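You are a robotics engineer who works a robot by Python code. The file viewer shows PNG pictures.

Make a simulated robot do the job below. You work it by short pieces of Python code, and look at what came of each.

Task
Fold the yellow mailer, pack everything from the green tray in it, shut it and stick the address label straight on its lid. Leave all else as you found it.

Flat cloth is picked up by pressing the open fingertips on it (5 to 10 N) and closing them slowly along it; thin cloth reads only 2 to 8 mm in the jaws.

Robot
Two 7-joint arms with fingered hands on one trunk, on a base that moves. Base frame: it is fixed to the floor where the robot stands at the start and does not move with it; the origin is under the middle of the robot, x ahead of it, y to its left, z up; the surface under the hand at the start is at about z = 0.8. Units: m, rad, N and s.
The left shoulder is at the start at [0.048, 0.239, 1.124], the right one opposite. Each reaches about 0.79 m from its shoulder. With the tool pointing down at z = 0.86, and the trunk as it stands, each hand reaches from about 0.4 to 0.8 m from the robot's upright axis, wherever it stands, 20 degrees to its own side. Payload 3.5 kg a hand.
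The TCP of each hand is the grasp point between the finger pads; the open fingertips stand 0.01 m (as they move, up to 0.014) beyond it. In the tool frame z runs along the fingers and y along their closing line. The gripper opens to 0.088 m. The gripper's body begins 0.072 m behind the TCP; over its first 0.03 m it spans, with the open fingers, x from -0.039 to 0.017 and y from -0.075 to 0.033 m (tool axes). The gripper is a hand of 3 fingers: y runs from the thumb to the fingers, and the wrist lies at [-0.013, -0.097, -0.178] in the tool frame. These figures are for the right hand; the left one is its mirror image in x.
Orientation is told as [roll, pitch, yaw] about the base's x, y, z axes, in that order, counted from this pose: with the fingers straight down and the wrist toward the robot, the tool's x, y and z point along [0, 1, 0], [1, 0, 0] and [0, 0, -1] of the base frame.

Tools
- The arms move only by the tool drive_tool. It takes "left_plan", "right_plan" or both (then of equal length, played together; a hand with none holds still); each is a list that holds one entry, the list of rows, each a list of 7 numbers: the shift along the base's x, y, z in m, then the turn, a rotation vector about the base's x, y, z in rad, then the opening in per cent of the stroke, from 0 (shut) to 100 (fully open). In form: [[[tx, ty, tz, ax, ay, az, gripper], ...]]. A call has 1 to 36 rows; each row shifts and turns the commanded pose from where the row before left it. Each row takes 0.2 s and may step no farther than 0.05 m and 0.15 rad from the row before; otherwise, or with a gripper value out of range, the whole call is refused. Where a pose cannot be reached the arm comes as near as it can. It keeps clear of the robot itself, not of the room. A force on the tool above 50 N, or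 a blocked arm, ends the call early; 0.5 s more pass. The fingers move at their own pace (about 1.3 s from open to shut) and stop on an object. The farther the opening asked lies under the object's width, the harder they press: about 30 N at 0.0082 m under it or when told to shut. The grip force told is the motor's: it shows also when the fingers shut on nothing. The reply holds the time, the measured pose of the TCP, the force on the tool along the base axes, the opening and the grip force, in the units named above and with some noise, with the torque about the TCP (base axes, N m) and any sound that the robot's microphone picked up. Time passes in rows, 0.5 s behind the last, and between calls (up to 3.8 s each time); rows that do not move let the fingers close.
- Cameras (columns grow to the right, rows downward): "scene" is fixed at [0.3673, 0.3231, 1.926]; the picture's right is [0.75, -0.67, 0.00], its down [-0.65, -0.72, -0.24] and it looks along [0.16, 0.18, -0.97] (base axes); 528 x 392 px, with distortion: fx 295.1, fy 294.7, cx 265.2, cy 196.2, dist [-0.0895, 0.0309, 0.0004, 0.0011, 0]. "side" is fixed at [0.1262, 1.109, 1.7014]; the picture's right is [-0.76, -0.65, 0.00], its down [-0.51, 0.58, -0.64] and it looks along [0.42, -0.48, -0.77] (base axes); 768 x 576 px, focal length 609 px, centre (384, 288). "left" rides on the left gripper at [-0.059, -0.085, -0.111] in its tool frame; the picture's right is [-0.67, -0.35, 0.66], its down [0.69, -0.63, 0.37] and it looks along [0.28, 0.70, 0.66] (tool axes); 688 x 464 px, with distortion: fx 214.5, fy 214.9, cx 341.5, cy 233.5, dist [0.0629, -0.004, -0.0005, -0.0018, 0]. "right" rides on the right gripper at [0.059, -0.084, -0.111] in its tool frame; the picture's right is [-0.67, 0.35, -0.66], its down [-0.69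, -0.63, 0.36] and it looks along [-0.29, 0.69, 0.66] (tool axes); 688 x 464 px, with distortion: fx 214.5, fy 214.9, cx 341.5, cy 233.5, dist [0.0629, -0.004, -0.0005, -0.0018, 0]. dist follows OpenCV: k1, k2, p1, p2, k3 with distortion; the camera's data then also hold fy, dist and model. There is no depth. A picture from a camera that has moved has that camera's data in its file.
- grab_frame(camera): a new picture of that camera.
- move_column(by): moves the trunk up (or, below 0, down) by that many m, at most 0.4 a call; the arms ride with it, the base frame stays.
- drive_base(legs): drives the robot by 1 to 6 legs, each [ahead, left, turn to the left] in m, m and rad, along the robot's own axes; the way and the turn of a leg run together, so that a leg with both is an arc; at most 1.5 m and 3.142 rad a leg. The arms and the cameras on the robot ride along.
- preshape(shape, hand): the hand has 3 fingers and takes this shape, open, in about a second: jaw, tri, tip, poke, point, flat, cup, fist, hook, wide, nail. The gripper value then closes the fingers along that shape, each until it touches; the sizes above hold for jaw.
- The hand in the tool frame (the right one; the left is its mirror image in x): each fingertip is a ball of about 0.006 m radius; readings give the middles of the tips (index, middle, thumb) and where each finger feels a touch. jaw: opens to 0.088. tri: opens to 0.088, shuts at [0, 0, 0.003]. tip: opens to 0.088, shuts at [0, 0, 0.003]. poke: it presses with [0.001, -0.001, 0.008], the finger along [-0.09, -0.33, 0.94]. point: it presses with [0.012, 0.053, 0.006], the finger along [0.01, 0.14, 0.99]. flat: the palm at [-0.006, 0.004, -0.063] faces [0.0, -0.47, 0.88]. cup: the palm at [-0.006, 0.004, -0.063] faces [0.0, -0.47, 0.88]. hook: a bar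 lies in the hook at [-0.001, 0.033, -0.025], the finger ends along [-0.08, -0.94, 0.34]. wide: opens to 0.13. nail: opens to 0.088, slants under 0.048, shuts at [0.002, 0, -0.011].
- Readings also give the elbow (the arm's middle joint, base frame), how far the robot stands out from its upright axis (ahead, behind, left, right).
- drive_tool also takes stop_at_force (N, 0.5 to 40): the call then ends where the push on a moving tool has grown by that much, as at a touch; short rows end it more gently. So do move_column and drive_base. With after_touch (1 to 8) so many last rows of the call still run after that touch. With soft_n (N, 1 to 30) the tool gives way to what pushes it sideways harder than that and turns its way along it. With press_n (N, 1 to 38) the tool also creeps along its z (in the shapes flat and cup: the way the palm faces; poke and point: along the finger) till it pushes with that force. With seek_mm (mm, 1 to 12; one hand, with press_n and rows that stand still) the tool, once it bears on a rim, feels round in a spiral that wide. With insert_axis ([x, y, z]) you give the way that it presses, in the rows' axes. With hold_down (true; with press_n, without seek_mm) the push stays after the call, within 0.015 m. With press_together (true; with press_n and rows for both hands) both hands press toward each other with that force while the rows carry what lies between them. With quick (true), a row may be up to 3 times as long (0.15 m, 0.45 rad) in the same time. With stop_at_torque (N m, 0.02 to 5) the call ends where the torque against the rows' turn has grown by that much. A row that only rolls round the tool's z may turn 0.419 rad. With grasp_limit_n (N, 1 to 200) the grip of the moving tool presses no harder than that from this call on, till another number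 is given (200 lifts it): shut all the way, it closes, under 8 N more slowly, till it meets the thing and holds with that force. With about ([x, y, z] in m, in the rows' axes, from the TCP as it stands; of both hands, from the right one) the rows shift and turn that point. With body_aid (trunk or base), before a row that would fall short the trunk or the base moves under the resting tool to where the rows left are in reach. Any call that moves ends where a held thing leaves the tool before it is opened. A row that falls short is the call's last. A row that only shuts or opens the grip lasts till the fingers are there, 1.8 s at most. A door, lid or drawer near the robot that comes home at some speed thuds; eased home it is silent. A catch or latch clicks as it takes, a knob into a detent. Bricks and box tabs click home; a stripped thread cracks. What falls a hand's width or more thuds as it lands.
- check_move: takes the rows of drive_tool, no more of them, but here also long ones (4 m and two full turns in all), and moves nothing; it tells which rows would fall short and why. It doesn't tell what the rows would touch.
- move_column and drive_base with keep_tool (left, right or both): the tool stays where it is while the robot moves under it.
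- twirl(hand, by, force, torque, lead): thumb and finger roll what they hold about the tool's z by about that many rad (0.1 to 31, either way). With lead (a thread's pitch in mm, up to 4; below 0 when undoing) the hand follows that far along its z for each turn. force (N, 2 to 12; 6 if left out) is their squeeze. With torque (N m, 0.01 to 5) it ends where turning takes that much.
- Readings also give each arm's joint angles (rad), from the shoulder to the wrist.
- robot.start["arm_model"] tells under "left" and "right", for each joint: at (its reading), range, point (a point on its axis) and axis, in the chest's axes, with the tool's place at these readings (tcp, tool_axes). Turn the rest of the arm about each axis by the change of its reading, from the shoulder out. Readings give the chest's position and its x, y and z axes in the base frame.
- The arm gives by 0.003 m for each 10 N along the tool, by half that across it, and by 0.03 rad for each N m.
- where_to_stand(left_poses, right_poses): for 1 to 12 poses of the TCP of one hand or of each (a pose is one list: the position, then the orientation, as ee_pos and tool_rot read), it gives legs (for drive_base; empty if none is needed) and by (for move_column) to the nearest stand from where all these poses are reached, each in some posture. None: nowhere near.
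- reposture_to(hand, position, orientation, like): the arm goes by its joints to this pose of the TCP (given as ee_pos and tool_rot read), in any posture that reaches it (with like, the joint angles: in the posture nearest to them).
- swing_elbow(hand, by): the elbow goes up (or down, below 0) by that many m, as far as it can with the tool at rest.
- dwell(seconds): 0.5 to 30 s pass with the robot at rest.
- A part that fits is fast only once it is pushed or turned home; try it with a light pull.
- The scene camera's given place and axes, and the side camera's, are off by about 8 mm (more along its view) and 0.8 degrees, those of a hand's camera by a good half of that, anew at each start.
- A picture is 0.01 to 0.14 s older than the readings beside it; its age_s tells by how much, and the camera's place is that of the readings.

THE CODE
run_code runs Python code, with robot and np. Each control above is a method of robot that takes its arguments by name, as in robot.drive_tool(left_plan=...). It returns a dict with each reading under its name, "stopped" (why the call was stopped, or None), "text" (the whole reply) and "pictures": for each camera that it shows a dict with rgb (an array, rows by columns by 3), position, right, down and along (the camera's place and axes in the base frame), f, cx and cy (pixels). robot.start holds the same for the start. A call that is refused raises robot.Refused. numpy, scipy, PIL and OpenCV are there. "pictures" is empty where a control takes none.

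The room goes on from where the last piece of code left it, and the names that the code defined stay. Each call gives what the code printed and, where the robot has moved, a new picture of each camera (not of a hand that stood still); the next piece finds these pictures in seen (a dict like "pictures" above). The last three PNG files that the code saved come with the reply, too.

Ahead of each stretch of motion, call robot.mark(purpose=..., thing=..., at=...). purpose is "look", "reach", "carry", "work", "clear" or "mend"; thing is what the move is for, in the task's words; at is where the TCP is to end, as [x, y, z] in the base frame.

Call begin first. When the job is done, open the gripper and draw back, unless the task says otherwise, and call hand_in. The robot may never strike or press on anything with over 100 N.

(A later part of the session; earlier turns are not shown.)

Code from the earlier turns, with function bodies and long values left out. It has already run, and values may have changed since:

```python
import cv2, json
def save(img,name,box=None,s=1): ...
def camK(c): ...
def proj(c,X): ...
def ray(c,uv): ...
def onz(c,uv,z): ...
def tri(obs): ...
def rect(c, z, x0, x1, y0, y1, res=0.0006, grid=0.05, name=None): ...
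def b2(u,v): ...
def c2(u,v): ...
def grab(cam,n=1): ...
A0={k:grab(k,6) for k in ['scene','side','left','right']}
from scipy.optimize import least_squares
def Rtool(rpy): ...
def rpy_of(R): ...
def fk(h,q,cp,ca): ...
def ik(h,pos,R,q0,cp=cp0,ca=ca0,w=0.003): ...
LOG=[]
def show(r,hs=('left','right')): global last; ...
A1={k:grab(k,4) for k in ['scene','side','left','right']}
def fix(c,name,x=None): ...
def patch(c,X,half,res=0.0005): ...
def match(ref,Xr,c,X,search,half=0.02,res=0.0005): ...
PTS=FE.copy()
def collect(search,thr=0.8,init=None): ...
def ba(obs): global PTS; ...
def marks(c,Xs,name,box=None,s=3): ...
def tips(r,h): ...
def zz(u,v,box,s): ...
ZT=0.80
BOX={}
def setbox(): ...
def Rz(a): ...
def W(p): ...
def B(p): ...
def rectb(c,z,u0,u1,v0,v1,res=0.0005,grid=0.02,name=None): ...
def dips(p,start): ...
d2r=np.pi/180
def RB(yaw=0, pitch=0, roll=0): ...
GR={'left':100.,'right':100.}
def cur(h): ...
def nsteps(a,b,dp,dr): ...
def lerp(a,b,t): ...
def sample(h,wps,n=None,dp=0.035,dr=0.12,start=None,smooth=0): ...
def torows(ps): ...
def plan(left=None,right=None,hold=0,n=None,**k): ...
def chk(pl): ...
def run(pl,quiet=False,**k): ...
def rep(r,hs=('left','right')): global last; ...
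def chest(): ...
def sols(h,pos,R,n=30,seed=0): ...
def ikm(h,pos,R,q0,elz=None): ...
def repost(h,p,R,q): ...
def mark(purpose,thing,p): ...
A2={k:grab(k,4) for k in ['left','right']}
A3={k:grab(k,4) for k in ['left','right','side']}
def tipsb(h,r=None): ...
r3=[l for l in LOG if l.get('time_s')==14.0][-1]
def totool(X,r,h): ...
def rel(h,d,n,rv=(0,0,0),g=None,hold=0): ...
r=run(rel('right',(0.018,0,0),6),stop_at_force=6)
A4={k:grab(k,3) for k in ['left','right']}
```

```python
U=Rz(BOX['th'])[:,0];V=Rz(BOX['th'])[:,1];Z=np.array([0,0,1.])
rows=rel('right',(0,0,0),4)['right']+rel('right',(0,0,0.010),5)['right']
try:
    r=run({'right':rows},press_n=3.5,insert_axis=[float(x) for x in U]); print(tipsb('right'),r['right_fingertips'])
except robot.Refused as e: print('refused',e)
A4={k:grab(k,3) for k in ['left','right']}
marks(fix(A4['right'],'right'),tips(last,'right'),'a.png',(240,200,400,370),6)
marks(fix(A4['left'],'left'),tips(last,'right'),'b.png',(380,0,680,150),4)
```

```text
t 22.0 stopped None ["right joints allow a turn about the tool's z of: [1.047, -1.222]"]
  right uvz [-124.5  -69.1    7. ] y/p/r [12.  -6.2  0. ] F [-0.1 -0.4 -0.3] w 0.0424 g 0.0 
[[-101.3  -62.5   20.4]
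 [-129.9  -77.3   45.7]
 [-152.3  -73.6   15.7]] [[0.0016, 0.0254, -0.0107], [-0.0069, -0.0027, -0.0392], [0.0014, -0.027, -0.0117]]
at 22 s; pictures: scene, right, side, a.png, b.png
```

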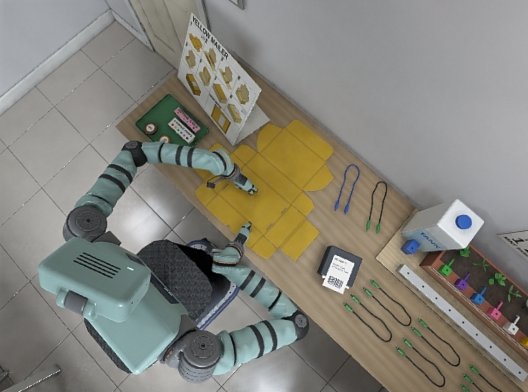

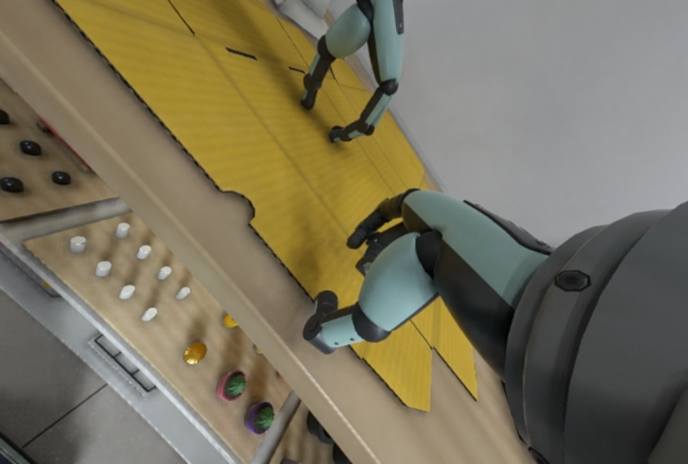

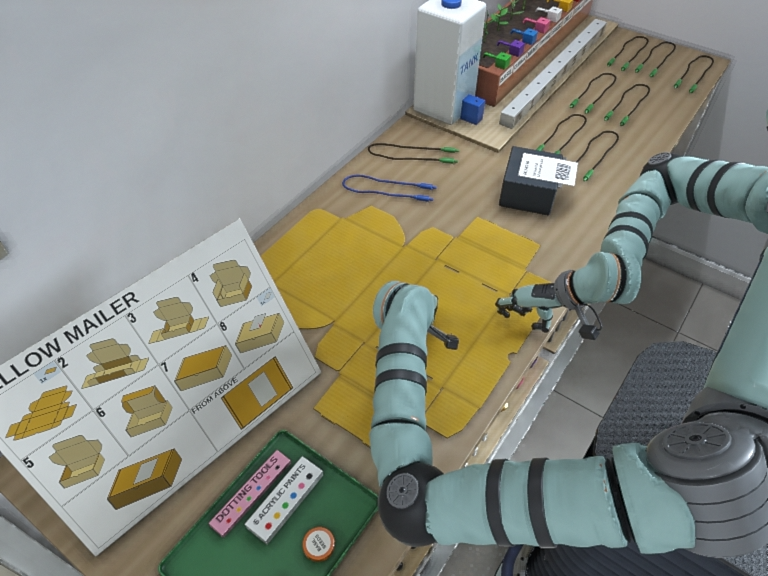

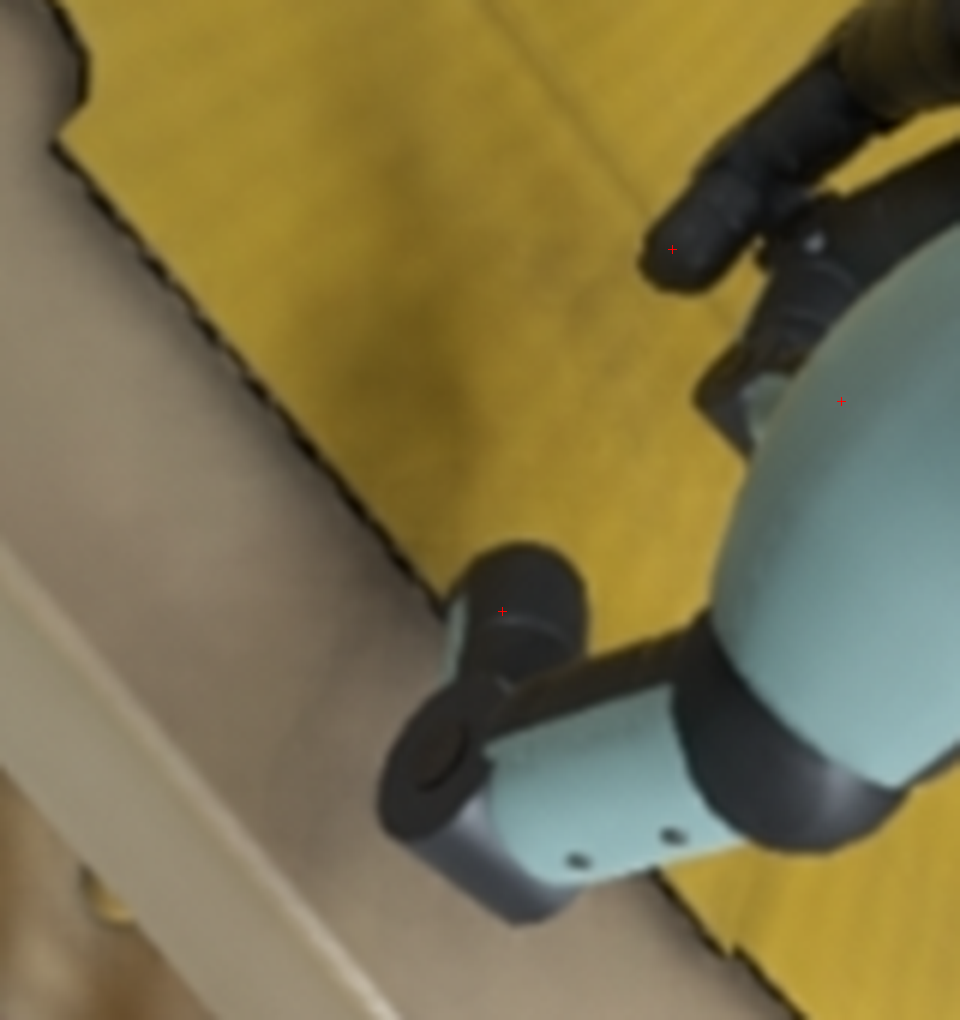

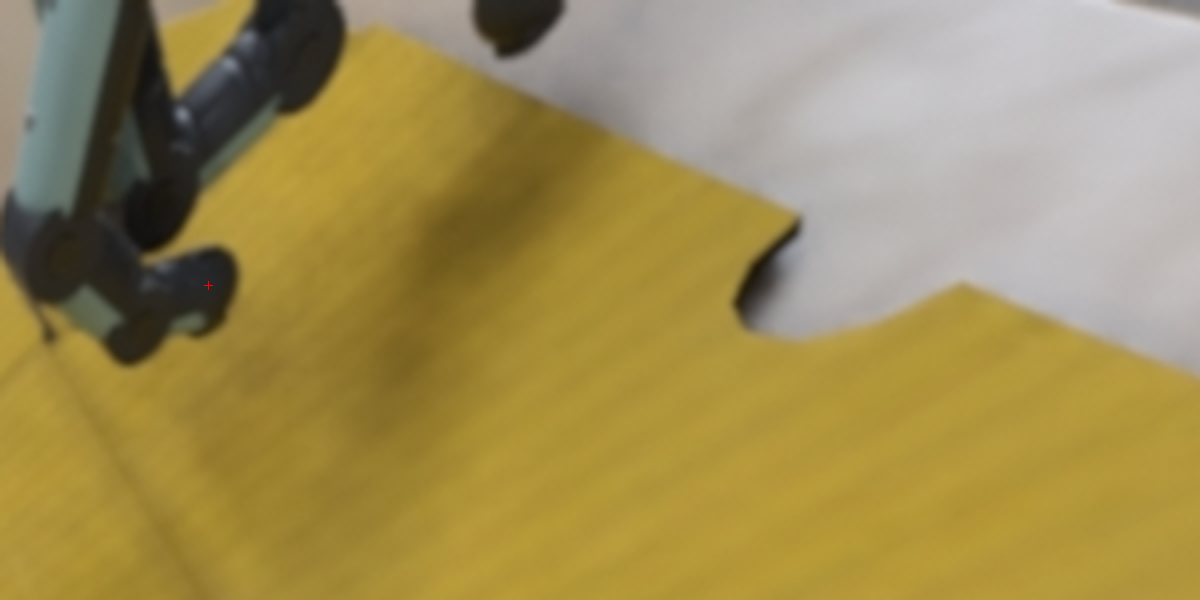

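```python
print([ (l['time_s'],l['left_ee_pos'],l['left_contact_force']) for l in LOG[-4:]])
BOX0=dict(BOX); FB=B(PTS)   # features in blank frame
REF=fix(A0['side'],'side')
def Tb(b,p): return np.array(p,float)@Rz(b['th']).T+b['c']
def patchb(c,b,p,half,res=0.0005):
    n=int(round(half/res)); g=np.arange(-n,n+1)*res
    XX,YY=np.meshgrid(p[0]-g,p[1]-g,indexing='ij')
    uv=proj(c,Tb(b,np.c_[XX.ravel(),YY.ravel(),np.full(XX.size,p[2])])).astype(np.float32)
    H,Wd=c['rgb'].shape[:2]
    ok=((uv[:,0]>1)&(uv[:,0]<Wd-2)&(uv[:,1]>1)&(uv[:,1]<H-2)).reshape(XX.shape)
    return cv2.remap(c['rgb'].astype(np.float32),uv[:,0].reshape(XX.shape),uv[:,1].reshape(XX.shape),cv2.INTER_CUBIC),ok
def locate(cams,idx=None,search=0.012,thr=0.85,half=0.018,upd=True):
    A=[];Bq=[]
    for c in cams:
        for i in (range(len(FB)) if idx is None else idx):
            T,_=patchb(REF,BOX0,FB[i],half); I,ok=patchb(c,BOX,FB[i],half+search)
            m=cv2.matchTemplate(cv2.GaussianBlur(I,(0,0),2),cv2.GaussianBlur(T,(0,0),2),cv2.TM_CCOEFF_NORMED)
            a,b=np.unravel_index(m.argmax(),m.shape); n=(m.shape[0]-1)//2
            if m.max()<thr or a in(0,2*n) or b in(0,2*n) or ok[a:a+T.shape[0],b:b+T.shape[1]].mean()<0.98: continue
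            A.append(FB[i][:2]);Bq.append(W(FB[i]-np.array([a-n,b-n,0])*0.0005)[:2])
    A=np.array(A);Bq=np.array(Bq)
    f=lambda x:(A@Rz(x[2])[:2,:2].T+x[:2]-Bq).ravel()*1000
    s=least_squares(f,[*BOX['c'][:2],BOX['th']],loss='cauchy')
    nb={'c':np.array([s.x[0],s.x[1],ZT]),'th':s.x[2]}
    print('n',len(A),'med res',np.median(np.abs(s.fun)).round(2),'shift',(B(nb['c'])*1000).round(1),'dth',round((nb['th']-BOX['th'])/d2r,2),'abs',nb['c'],round(nb['th']/d2r,2))
    if upd: BOX.update(nb)
    return A,s.fun.reshape(-1,2)
sd=fix(grab('side',3),'side'); sc=fix(grab('scene',3),'scene')
A,e=locate([sd,sc],upd=True)
A,e=locate([fix(A4['left'],'left')],upd=False,search=0.005); print(np.c_[A*1000,e].round(1))
A,e=locate([fix(A4['right'],'right')],upd=False,search=0.005); print(np.c_[A*1000,e].round(1))
print(tipsb('left'),tipsb('right'))
rectb(sd,0.003,-0.24,0.44,-0.48,0.42,res=0.0007,name='a.png');
```

```text
[(16.1, [0.4906, 0.5896, 0.8123], [-0.9, 1.2, 7.6]), (17.9, [0.4908, 0.5893, 0.8123], [-1.1, 1.5, 10.4]), (19.7, [0.4927, 0.5866, 0.8127], [0.9, 0.3, 10.0]), (22.0, [0.4927, 0.5865, 0.8128], [-0.2, -0.3, 9.5])]
n 37 med res 0.26 shift [2.7 0.4 0. ] dth 0.84 abs [0.4939 0.5394 0.8   ] 6.26
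n 8 med res 0.67 shift [-2.   1.3  0. ] dth -0.05 abs [0.4917 0.5405 0.8   ] 6.21
[[  42.2  117.1   -0.     1.3]
 [  42.1 -117.1    0.5   -0.7]
 [ -42.1 -117.2   -1.    -1.2]
 [  71.7 -274.     0.3   -0.2]
 [ -72.6 -273.9   -0.6   -1.2]
 [  82.  -193.7   -0.7    0.2]
 [ 154.3  114.8    1.     0.8]
 [ 135.6 -191.6    0.3    0.7]]
n 4 med res 0.38 shift [1.1 0.3 0. ] dth 0.15 abs [0.4949 0.5398 0.8   ] 6.42
[[ -42.2  117.2    0.3   -0.3]
 [ -82.1 -195.5    1.2   -0.3]
 [ 365.9 -102.6   -1.6    0.1]
 [-135.  -191.6   -0.4    0.4]]
[[ 4.9 26.  10.9]
 [18.  31.2  9.7]
 [-2.3 66.9 10.4]] [[-104.9  -61.4   20.4]
 [-133.7  -75.7   45.7]
 [-156.   -71.7   15.7]]
at 22 s; pictures: a.png
```

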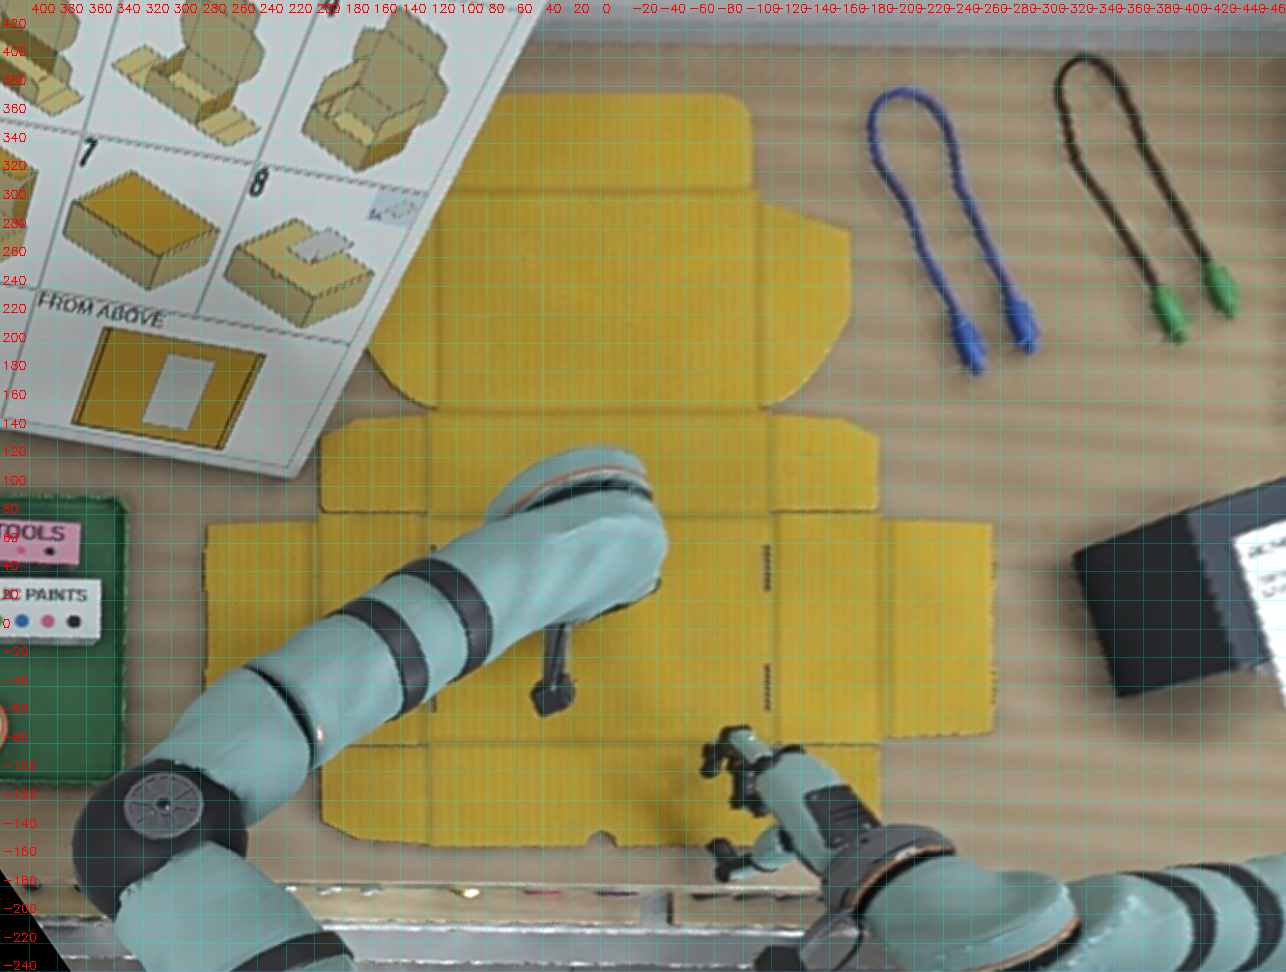

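```python
c1=fix(A2['right'],'right'); c3=fix(A3['right'],'right')
for nm,a,b in [('yellow ball',(181,352),(202,342)),('plant',(211,383),(236,372)),('white',(91,256),(97,241)),('handle',(100,337),(104,327))]:
    X,e=tri([(c1,a),(c3,b)]); print(nm,(B(X)*1000).round(0),np.round(e,4))
save(A0['side']['rgb'],'a.png',(380,220,680,576),3.5)
save(A1['left']['rgb'],'b.png',(300,130,688,400),3)
cl0=fix(A0['left'],'left'); cl1=fix(A1['left'],'left')
```

```text
yellow ball [-128.  -87. -334.] [0.0004 0.0004]
plant [-127. -162. -315.] [0.0002 0.0002]
white [-134.  127. -318.] [0.0006 0.0006]
handle [-172.   26. -456.] [0.0056 0.0056]
at 22 s; pictures: a.png, b.png
```

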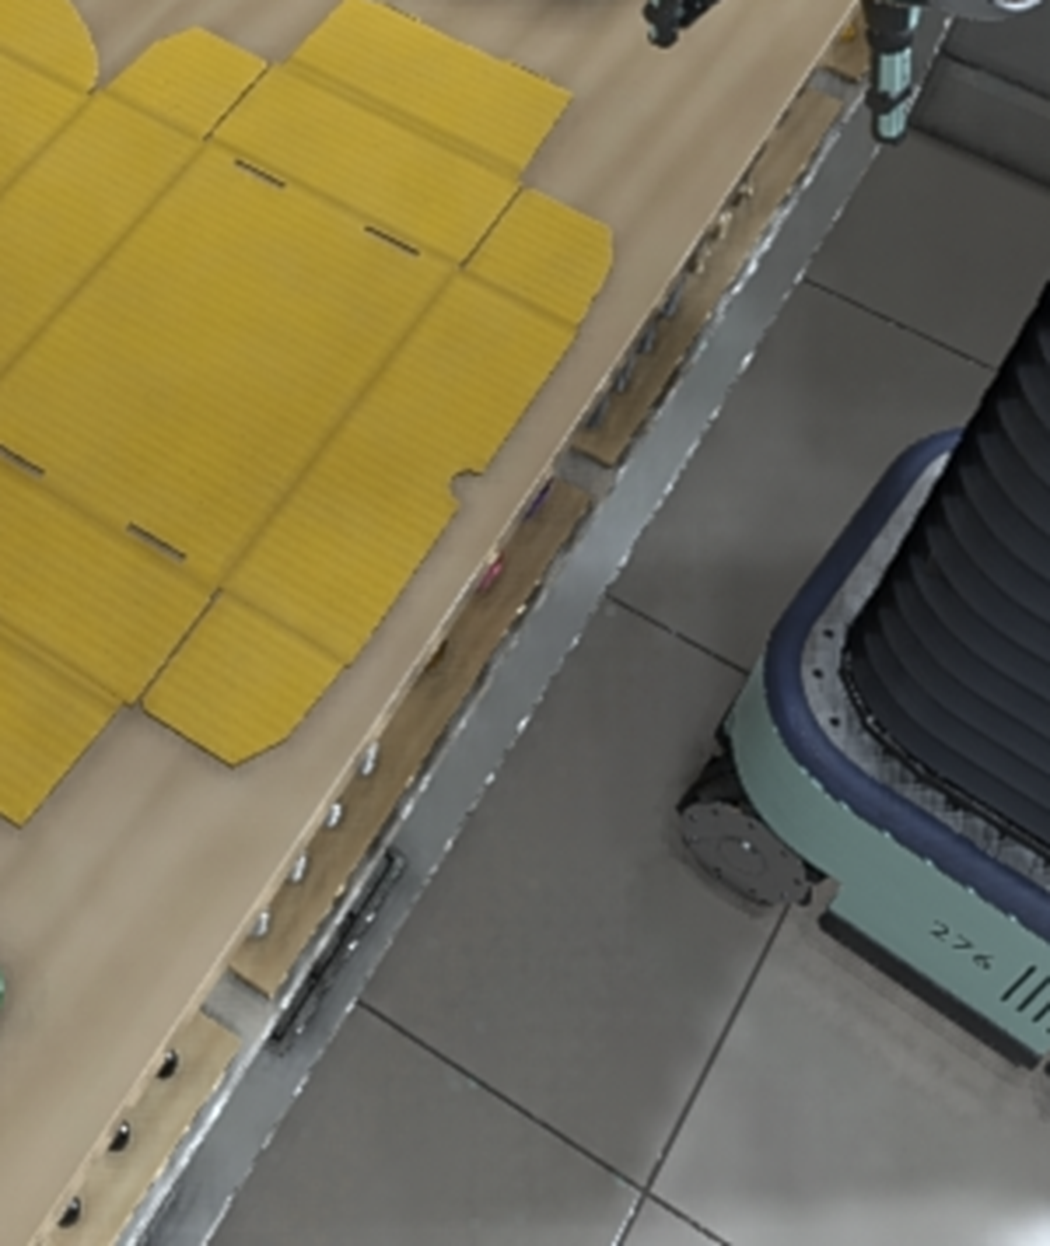

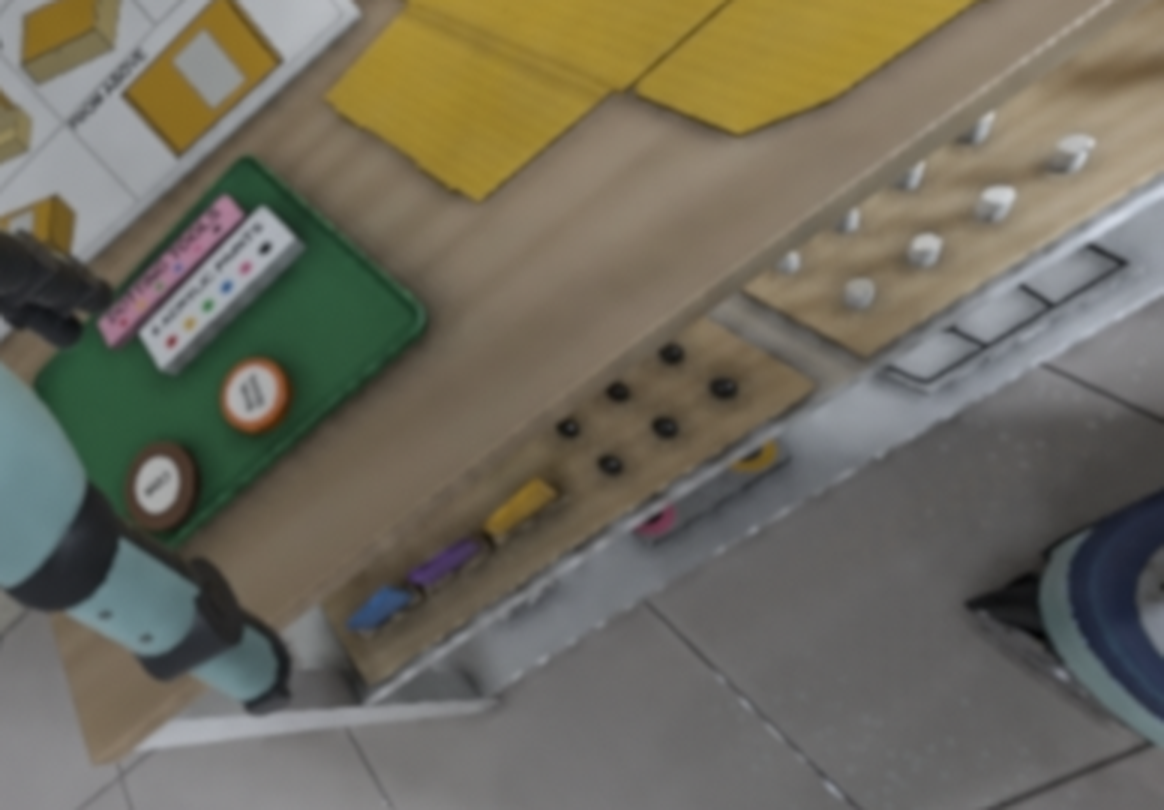

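```python
TAB={'c':BOX0['c'].copy(),'th':BOX0['th']}   # table edge: u=-0.177 in this frame
def edge_u(v=0): 
    p=Tb(TAB,[[-0.177,-0.5,0],[-0.177,0.5,0]]); b=B(p); return np.interp(v,b[:,1],b[:,0])
p0=np.array(last['left_ee_pos'])
mark('carry','yellow mailer, to overhang the table edge',p0-0.134*U)
r=robot.drive_base(legs=[[-0.134,0,0]],stop_at_force=20); 
BOX['c']=BOX['c']+np.r_[(np.array(r['left_ee_pos'])-p0)[:2],0]
rep(r); print(r['robot x, y, heading'])
sd=fix(grab('side',3),'side'); sc=fix(grab('scene',3),'scene')
A,e=locate([sd,sc],search=0.02,thr=0.85); print(edge_u(-0.2),edge_u(0),edge_u(0.2)); print(tipsb('left'),tipsb('right'))
```

```text
t 25.9 stopped None 
  left uvz [ 4.  46.9 12. ] y/p/r [-72.7   0.1   0.1] F [-0.   0.8  9.4] w 0.0266 g 6.0 [('left_touch', [[-0.0082, 0.0187, 0.0101], None, [-0.0026, -0.0236, 0.0102]])]
  right uvz [-127.8  -71.     6.6] y/p/r [11.2 -6.2  0. ] F [1.3 0.7 0.2] w 0.0423 g 0.1 
[-0.1549, 0.4823, 0.083]
Traceback (most recent call last):
  File "code22", line 11, in <module>
    A,e=locate([sd,sc],search=0.02,thr=0.85); print(edge_u(-0.2),edge_u(0),edge_u(0.2)); print(tipsb('left'),tipsb('right'))
        ~~~~~~^^^^^^^^^^^^^^^^^^^^^^^^^^^^^^
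  File "code20", line 24, in locate
    s=least_squares(f,[*BOX['c'][:2],BOX['th']],loss='cauchy')
  File "code20", line 23, in <lambda>
    f=lambda x:(A@Rz(x[2])[:2,:2].T+x[:2]-Bq).ravel()*1000
                ~^~~~~~~~~~~~~~~~~~
ValueError: matmul: Input operand 1 has a mismatch in its core dimension 0, with gufunc signature (n?,k),(k,m?)->(n?,m?) (size 2 is different from 0)
at 26 s; pictures: scene, right, left, side
```

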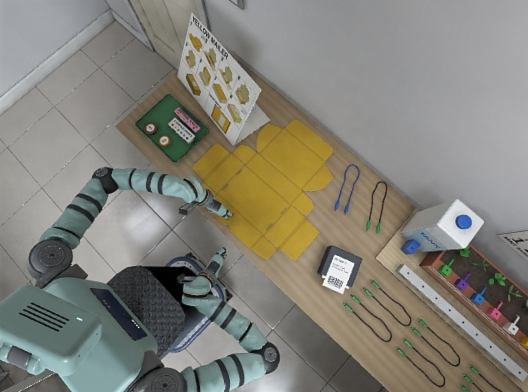

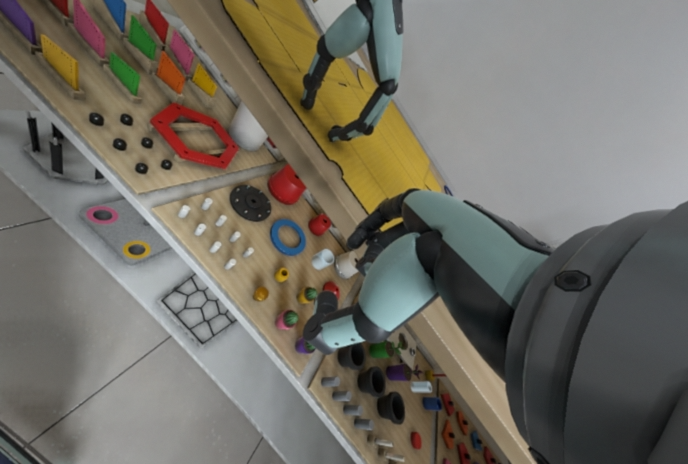

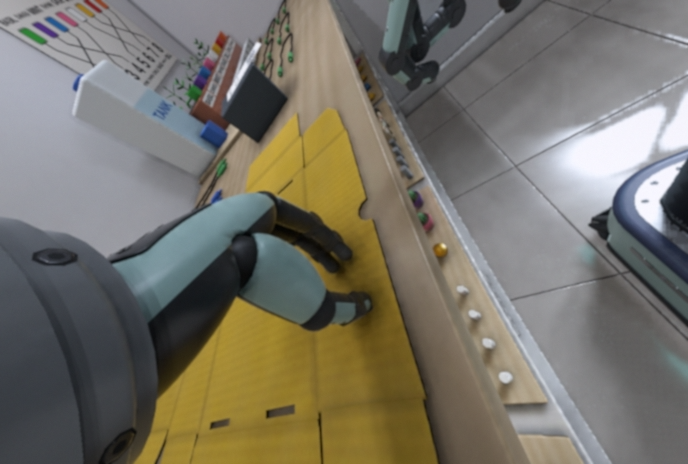

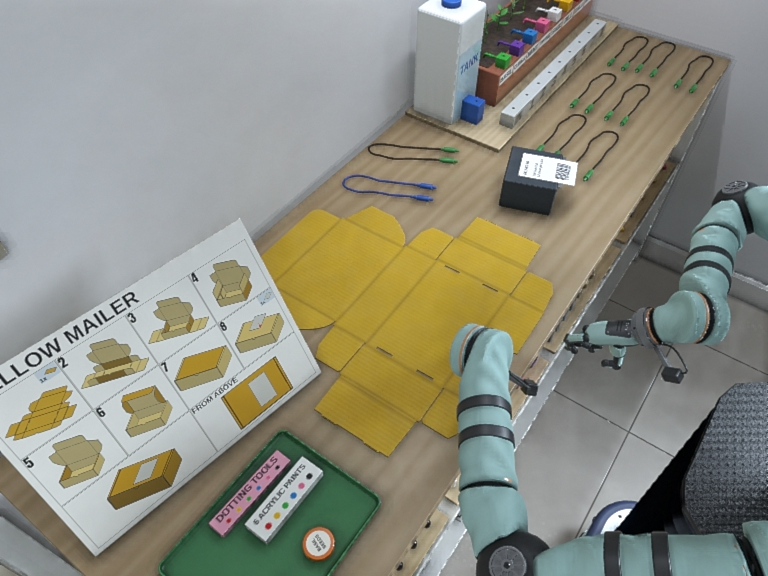

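```python
BOX['c']=np.array([0.4939,0.5394,ZT])
A,e=locate([sd,sc],search=0.012,thr=0.85); print(edge_u(-0.2),edge_u(0),edge_u(0.2)); print(tipsb('left'),tipsb('right'))
D=-0.046-edge_u(0); print('drag',D)
def q(h,wps,**k):
    pl=plan(**{h:wps},**k); r=robot.check_move(**{h+'_plan':[pl[h]]}); return len(pl[h]),r['text'].split('\n')[0][:210]
for back in (0,0.02,0.04):
    o=np.array([-D+back,0,0])
    for yaw,pit in [(0,-20),(15,-20),(30,-22)]:
        print(back,yaw,pit,q('right',[(W(o+[-0.15,-0.07,0.0]),RB(yaw,pit)),(W(o+[-0.115,-0.07,-0.005]),RB(yaw,pit)),(W(o+[-0.09,-0.07,0.04]),RB(yaw,pit+8)),(W(o+[-0.04,-0.07,0.045]),RB(yaw,0))]))
```

```text
n 44 med res 0.21 shift [-1.1  0.2  0. ] dth 0.15 abs [0.4927 0.5395 0.8   ] 6.41
-0.18207095391169253 -0.17859976592873336 -0.17512857794577422
[[-126.    34.2    8.5]
 [-113.    38.8    9.6]
 [-132.4   72.8   10. ]] [[-235.4  -57.6   20. ]
 [-264.3  -71.9   45.3]
 [-286.6  -67.8   15.3]]
drag 0.13259976592873335
0 0 -20 (7, 'every row is in reach')
0 15 -20 (7, 'every row is in reach')
0 30 -22 (9, 'every row is in reach')
0.02 0 -20 (7, 'every row is in reach')
0.02 15 -20 (7, 'every row is in reach')
0.02 30 -22 (9, 'every row is in reach')
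0.04 0 -20 (7, 'every row is in reach')
0.04 15 -20 (7, 'every row is in reach')
0.04 30 -22 (9, 'every row is in reach')
at 26 s; pictures: scene, side
```

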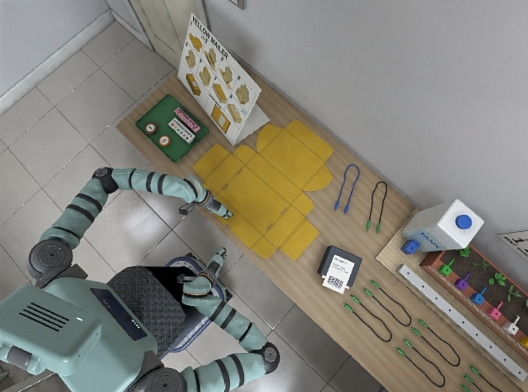

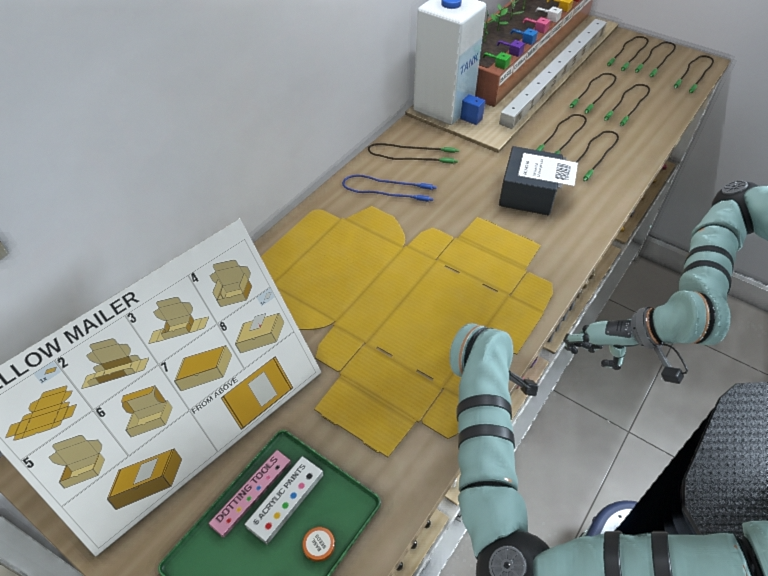

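```python
mark('mend','yellow mailer: new hold with the finger pads',W([0.008,0.04,0.03]))
o=np.array([-D,0,0])
pl=plan(left=[(W([-0.11,0.05,0.04]),RB(-75),45),(W([0.008,0.04,0.04]),RB(-80),100)],right=[(W(o+[-0.15,-0.08,0.045]),RB(10,-24))],smooth=1,dp=0.03)
r=run(pl)
r=robot.preshape(shape='wide',hand='left'); GR['left']=100; rep(r,['left']); print(r['left_fingertips'],tipsb('left'))
```

```text
t 28.9 stopped None ["left joints allow a turn about the tool's z of: [0.0, -2.443]", "right joints allow a turn about the tool's z of: [0.524, 0.0]"]
  left uvz [ 9.  38.3 38.6] y/p/r [-80.2  -0.1  -0.1] F [ 0.5 -0.4 -0.2] w 0.0863 g 0.0 
  right uvz [-282.7  -78.5   46.9] y/p/r [  9.7 -23.8  -0.2] F [-0.   0.5  0.2] w 0.0424 g 0.0 
t 29.8 stopped None 
  left uvz [ 9.2 38.3 38.4] y/p/r [-80.2  -0.1  -0.1] F [-0.5 -0.   0.3] w 0.1286 g 0.0 
[[-0.0048, 0.0699, -0.0114], [0.0089, 0.0697, -0.0104], [-0.0004, -0.0701, -0.012]] [[ 16.4 -31.4  49.9]
 [ 29.8 -28.9  48.9]
 [ -3.1 107.3  50.3]]
at 30 s; pictures: scene, right, left, side
```

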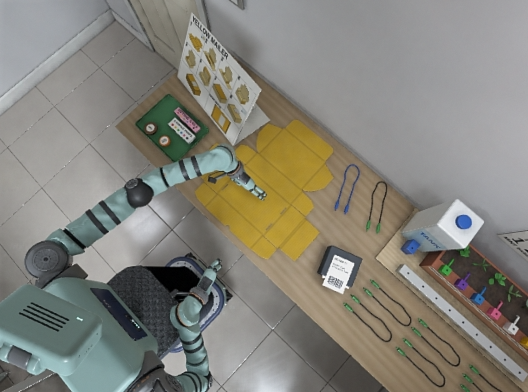

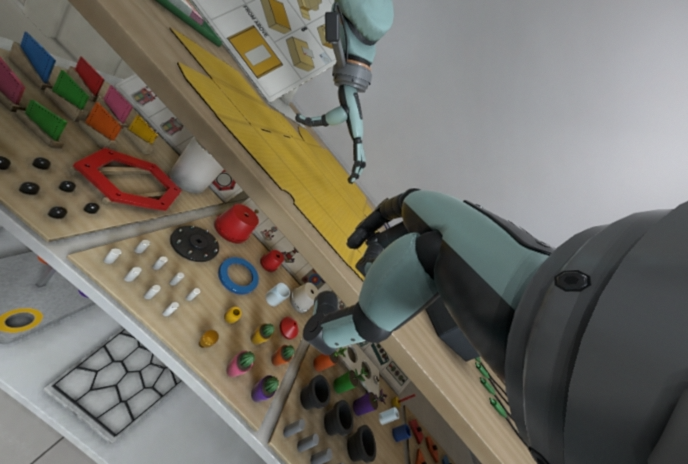

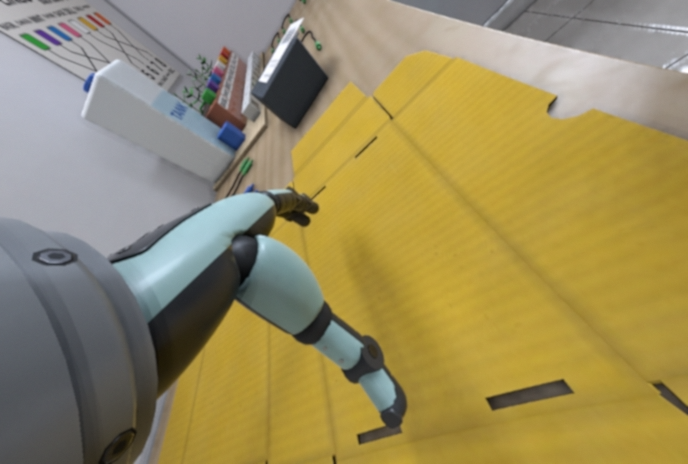

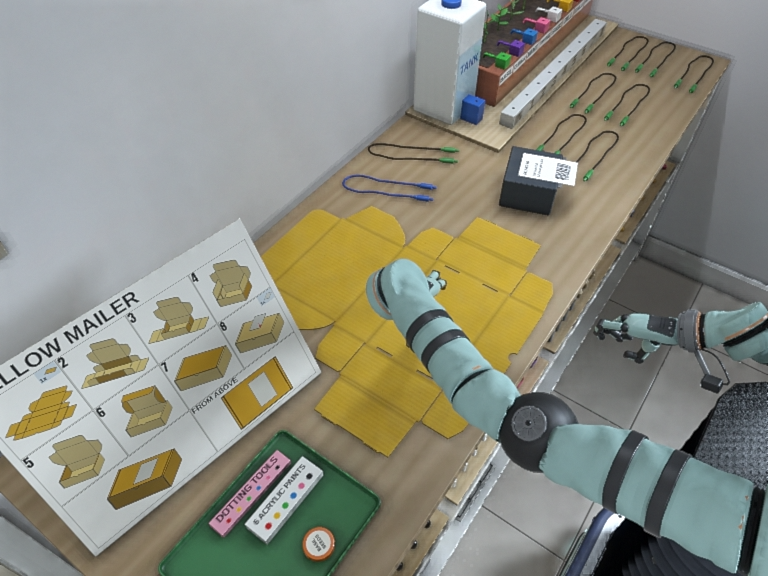

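```python
mark('carry','yellow mailer, to overhang the table edge',W([0.008-D,0.036,-0.003]))
r=run(plan(left=[(W([0.008,0.034,0.001]),RB(-80))],dp=0.02))
rows=rel('left',(0,0,0),4)['left']+rel('left',(-0.025,0,0),3)['left']
r=run({'left':rows},press_n=10,hold_down=True); print(tipsb('left'),r['left_fingertips'])
sd=fix(grab('side',2),'side'); sc=fix(grab('scene',2),'scene')
A,e=locate([sd,sc],search=0.032,thr=0.88); print(edge_u(-0.2),edge_u(0),edge_u(0.2))
```

```text
t 30.6 stopped None ["left joints allow a turn about the tool's z of: [0.0, -2.269]"]
  left uvz [ 6.4 33.4  3.7] y/p/r [-79.6   0.2   0.2] F [-0.4 -0.5 -0.2] w 0.1299 g 0.0 
t 32.5 stopped None ["left joints allow a turn about the tool's z of: [0.175, -2.443]"]
  left uvz [-17.3  33.2  -5.1] y/p/r [-79.5  -0.4   0.5] F [ 3.9 -0.   8.8] w 0.1294 g 0.0 [('left_touch', [[-0.0046, 0.0717, -0.0069], [0.0079, 0.0782, -0.0068], [-0.0001, -0.0718, -0.0081]])]
[[ -9.1 -37.1   7. ]
 [  6.5 -37.9   7.9]
 [-30.  103.4   7.2]] [[-0.0047, 0.0707, -0.0116], [0.0105, 0.0744, -0.0124], [0.0005, -0.0712, -0.0128]]
n 38 med res 0.22 shift [-5.1 -0.4  0. ] dth 0.59 abs [0.4877 0.5385 0.8   ] 7.0
-0.17906019375647622 -0.17353202491366995 -0.1680038560708637
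at 32 s; pictures: scene, left, side
```

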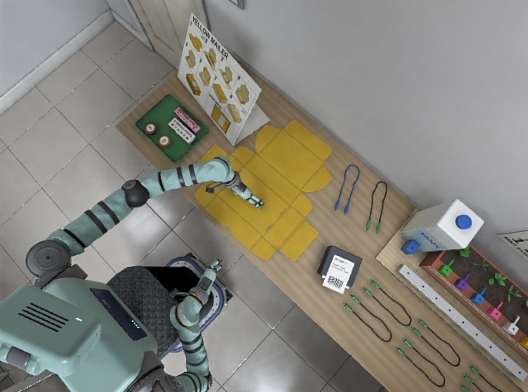

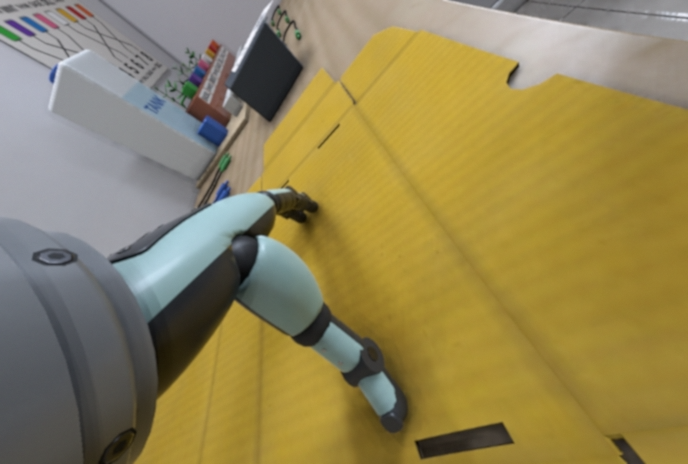

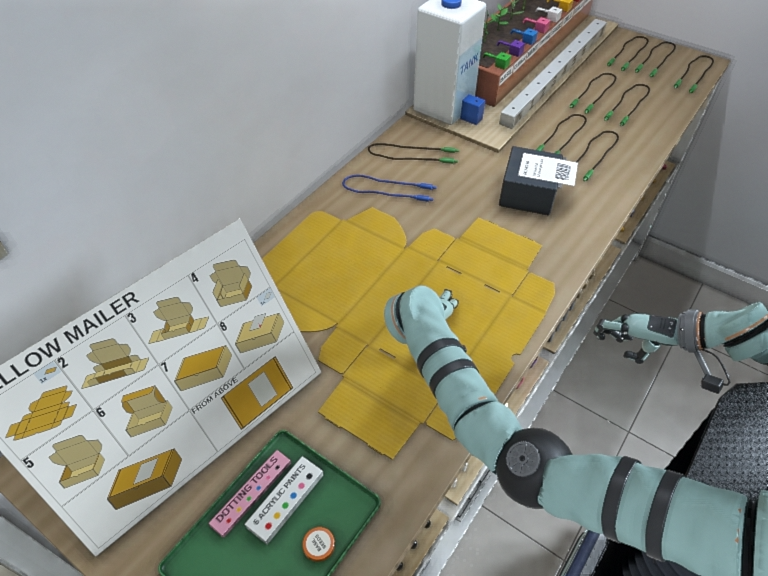

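```python
p0=np.array(last['left_ee_pos'])
r=run(rel('left',(-0.025,0,0),4,rv=(0,0,-1.5)),press_n=12,hold_down=True); print(tipsb('left'),r['left_fingertips'],np.array(r['left_ee_pos'])-p0)
sd=fix(grab('side',2),'side'); sc=fix(grab('scene',2),'scene')
A,e=locate([sd,sc],search=0.032,thr=0.88); print(edge_u(-0.2),edge_u(0),edge_u(0.2))
```

```text
t 33.8 stopped None ["left joints allow a turn about the tool's z of: [0.349, -2.793]"]
  left uvz [-36.7  32.3  -4. ] y/p/r [-81.3  -0.9   0.1] F [ 4.8  1.  12.4] w 0.1302 g 0.1 [('left_touch', [None, [0.0077, 0.0743, -0.006], [-0.0003, -0.0717, -0.0075]])]
[[-30.9 -37.2   8.8]
 [-16.3 -35.7   9.2]
 [-47.  103.    7.7]] [[-0.0047, 0.0698, -0.0117], [0.0099, 0.0705, -0.0121], [0.0005, -0.0712, -0.0128]] [-0.0245 -0.0045  0.0011]
n 39 med res 0.32 shift [-2.6  0.5  0. ] dth 0.26 abs [0.4851 0.5387 0.8   ] 7.26
-0.17737001931134594 -0.1709434225728258 -0.16451682583430569
at 34 s; pictures: scene, left, side
```

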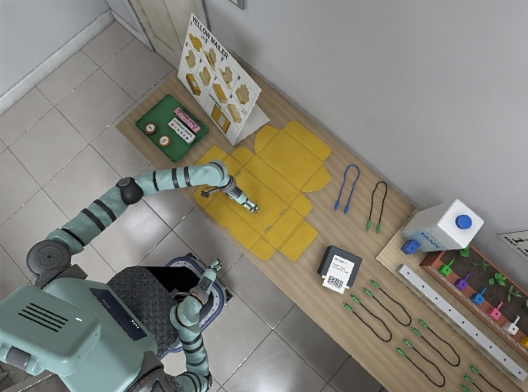

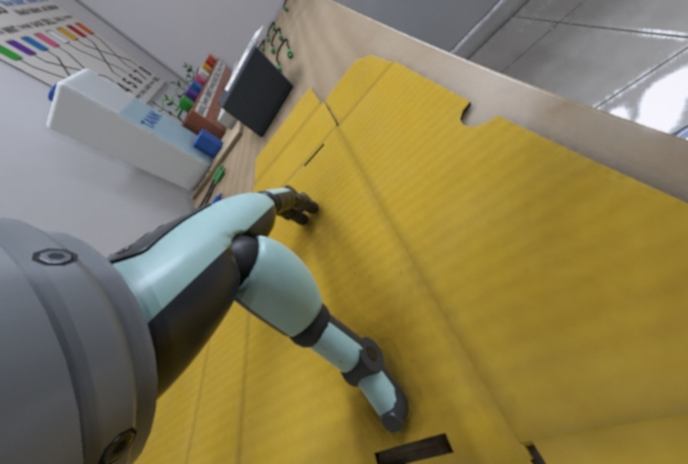

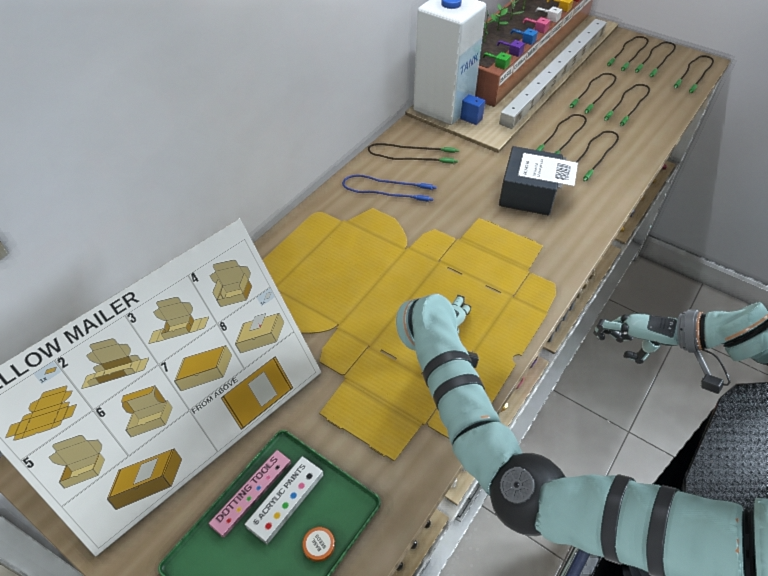

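```python
for l in LOG[-3:]:
    print(l['time_s'],np.array(l['left_contact_force'])@Rz(BOX['th']),np.array(l['left_wrist_torque'])@Rz(BOX['th']))
c=fix(grab('right',4),'right'); marks(c,tips(last,'left'),'a.png',(230,60,400,260),6)
c=fix(grab('left',4),'left'); marks(c,tips(last,'left'),'b.png',(260,170,440,450),4)
```

```text
30.6 [-0.3608 -0.4581 -0.2   ] [-0.0458  0.0361  0.01  ]
32.5 [ 3.9193 -0.0961  8.8   ] [-0.2545 -0.0986  0.04  ]
33.8 [ 4.7653  1.0058 12.4   ] [-0.3997 -0.1305  0.11  ]
at 34 s; pictures: a.png, b.png
```

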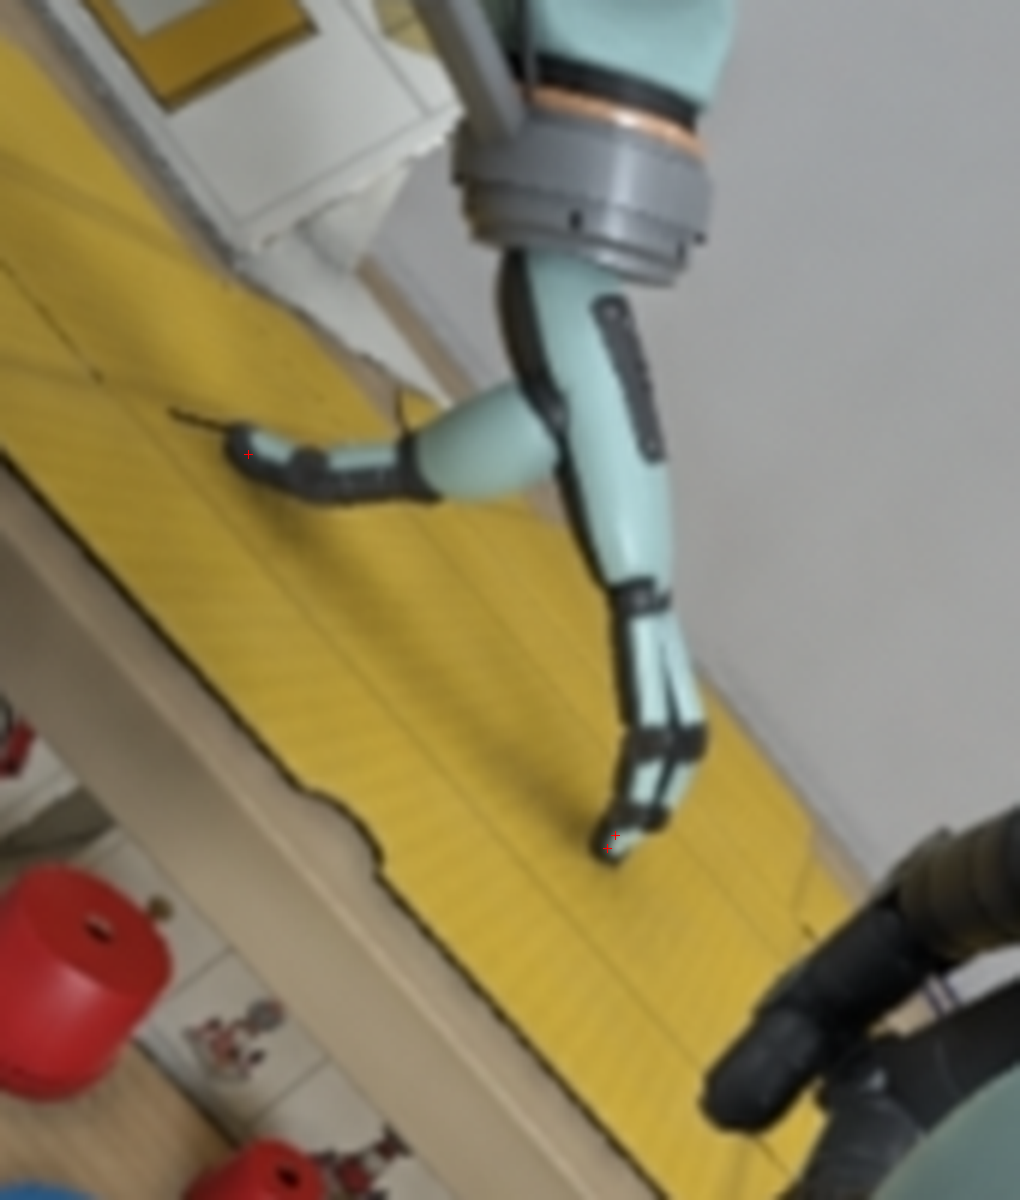

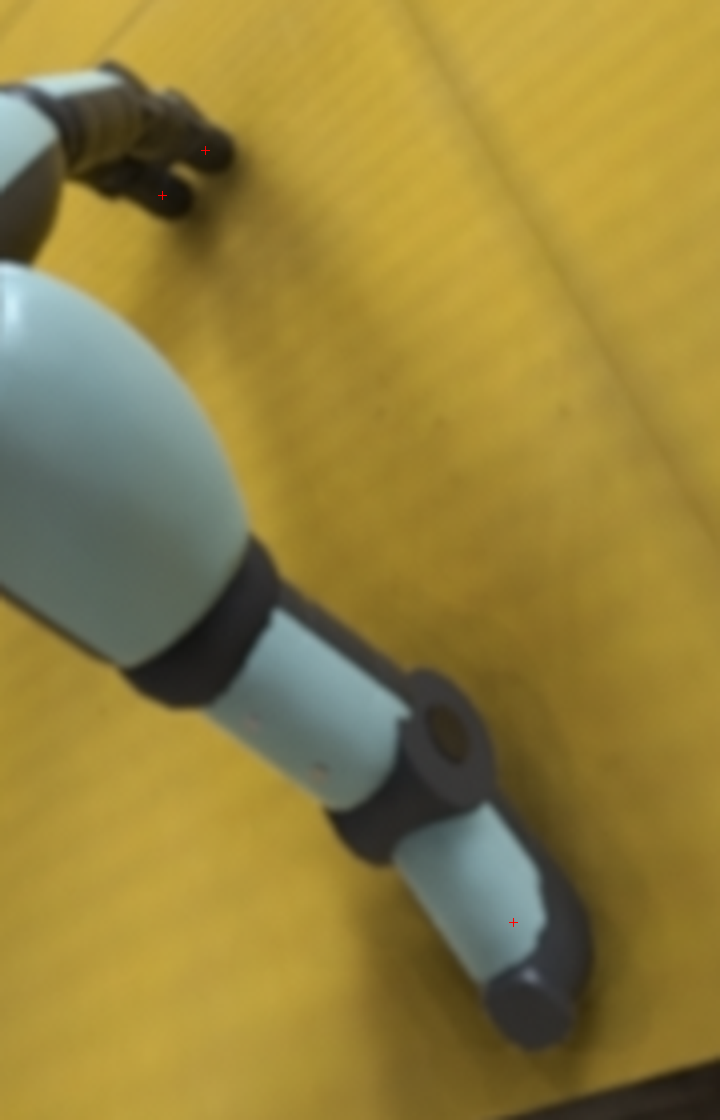

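```python
def at(tip,p,R): return W(p)-R@np.array(tip)
TH=np.array([0.0,-0.0705,-0.012])
Rw=RB(-70,-9)
mark('mend','yellow mailer: drag with the thumb pad',at(TH,[0.015,-0.01,0.007],Rw))
pl=plan(left=[(at(TH,[-0.04,0.095,0.02],RB(-80,-3)),RB(-80,-3)),(at(TH,[0.01,0.0,0.022],Rw),Rw),(at(TH,[0.015,-0.01,0.011],Rw),Rw)],dp=0.025)
chk(pl); r=run(pl); print(tipsb('left'))
mark('carry','yellow mailer, to overhang the table edge',at(TH,[0.015-0.125,-0.01,0.007],Rw))
rows=rel('left',(0,0,0),5)['left']+rel('left',(-0.03,0,0),4)['left']
r=run({'left':rows},press_n=10,hold_down=True); print(tipsb('left'),r['left_fingertips'])
sd=fix(grab('side',2),'side'); sc=fix(grab('scene',2),'scene')
A,e=locate([sd,sc],search=0.036,thr=0.88); print(edge_u(-0.2),edge_u(0),edge_u(0.2))
```

```text
6 rows: left hand would fall short: row 5, 6 (row 5: the arm is stretched; short by 0.013 m and 0.017 rad; the last pose is in reach with the trunk moved by -0.1 m; with body_aid the robot looks for a place from which the rows are in reach)
left fingertips at the last pose, as now bent (base frame): [[0.559, 0.406, 0.825], [0.573, 0.412, 0.826], [0.501, 0.533, 0.807]]
t 35.4 stopped None ['left hand out of reach, approached as far as the arm can: row 5 (row 5: the arm is stretched; short by 0.013 m and 0.017 rad)', "left joints allow a turn about the tool's z of: [0.0, 0.0]"]
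  left uvz [ 22.3 -49.   14.8] y/p/r [-72.4  -6.9   0. ] F [-1.1  0.6  0.2] w 0.129 g 0.1 
[[  38.6 -115.8   35.9]
 [  52.1 -112.    34.5]
 [   1.    20.    19. ]]
t 36.1 stopped None ['left hand out of reach, approached as far as the arm can: row 1 (row 1: the arm is stretched; short by 0.0 m and 0.0 rad)', "left joints allow a turn about the tool's z of: [0.0, 0.0]"]
  left uvz [ 20.5 -49.3   8.6] y/p/r [-72.3  -6.8   0. ] F [-0.8  0.2 -0.8] w 0.129 g 0.0 
[[  36.8 -116.1   29.6]
 [  50.3 -112.3   28.2]
 [  -0.9   19.7   12.9]] [[-0.0047, 0.0706, -0.0127], [0.0093, 0.0709, -0.0113], [0.0005, -0.0712, -0.0128]]
n 36 med res 0.11 shift [-0. -0.  0.] dth 0.02 abs [0.485  0.5387 0.8   ] 7.28
-0.17739506592044404 -0.1708994869311291 -0.1644039079418142
at 36 s; pictures: scene, left, side
```

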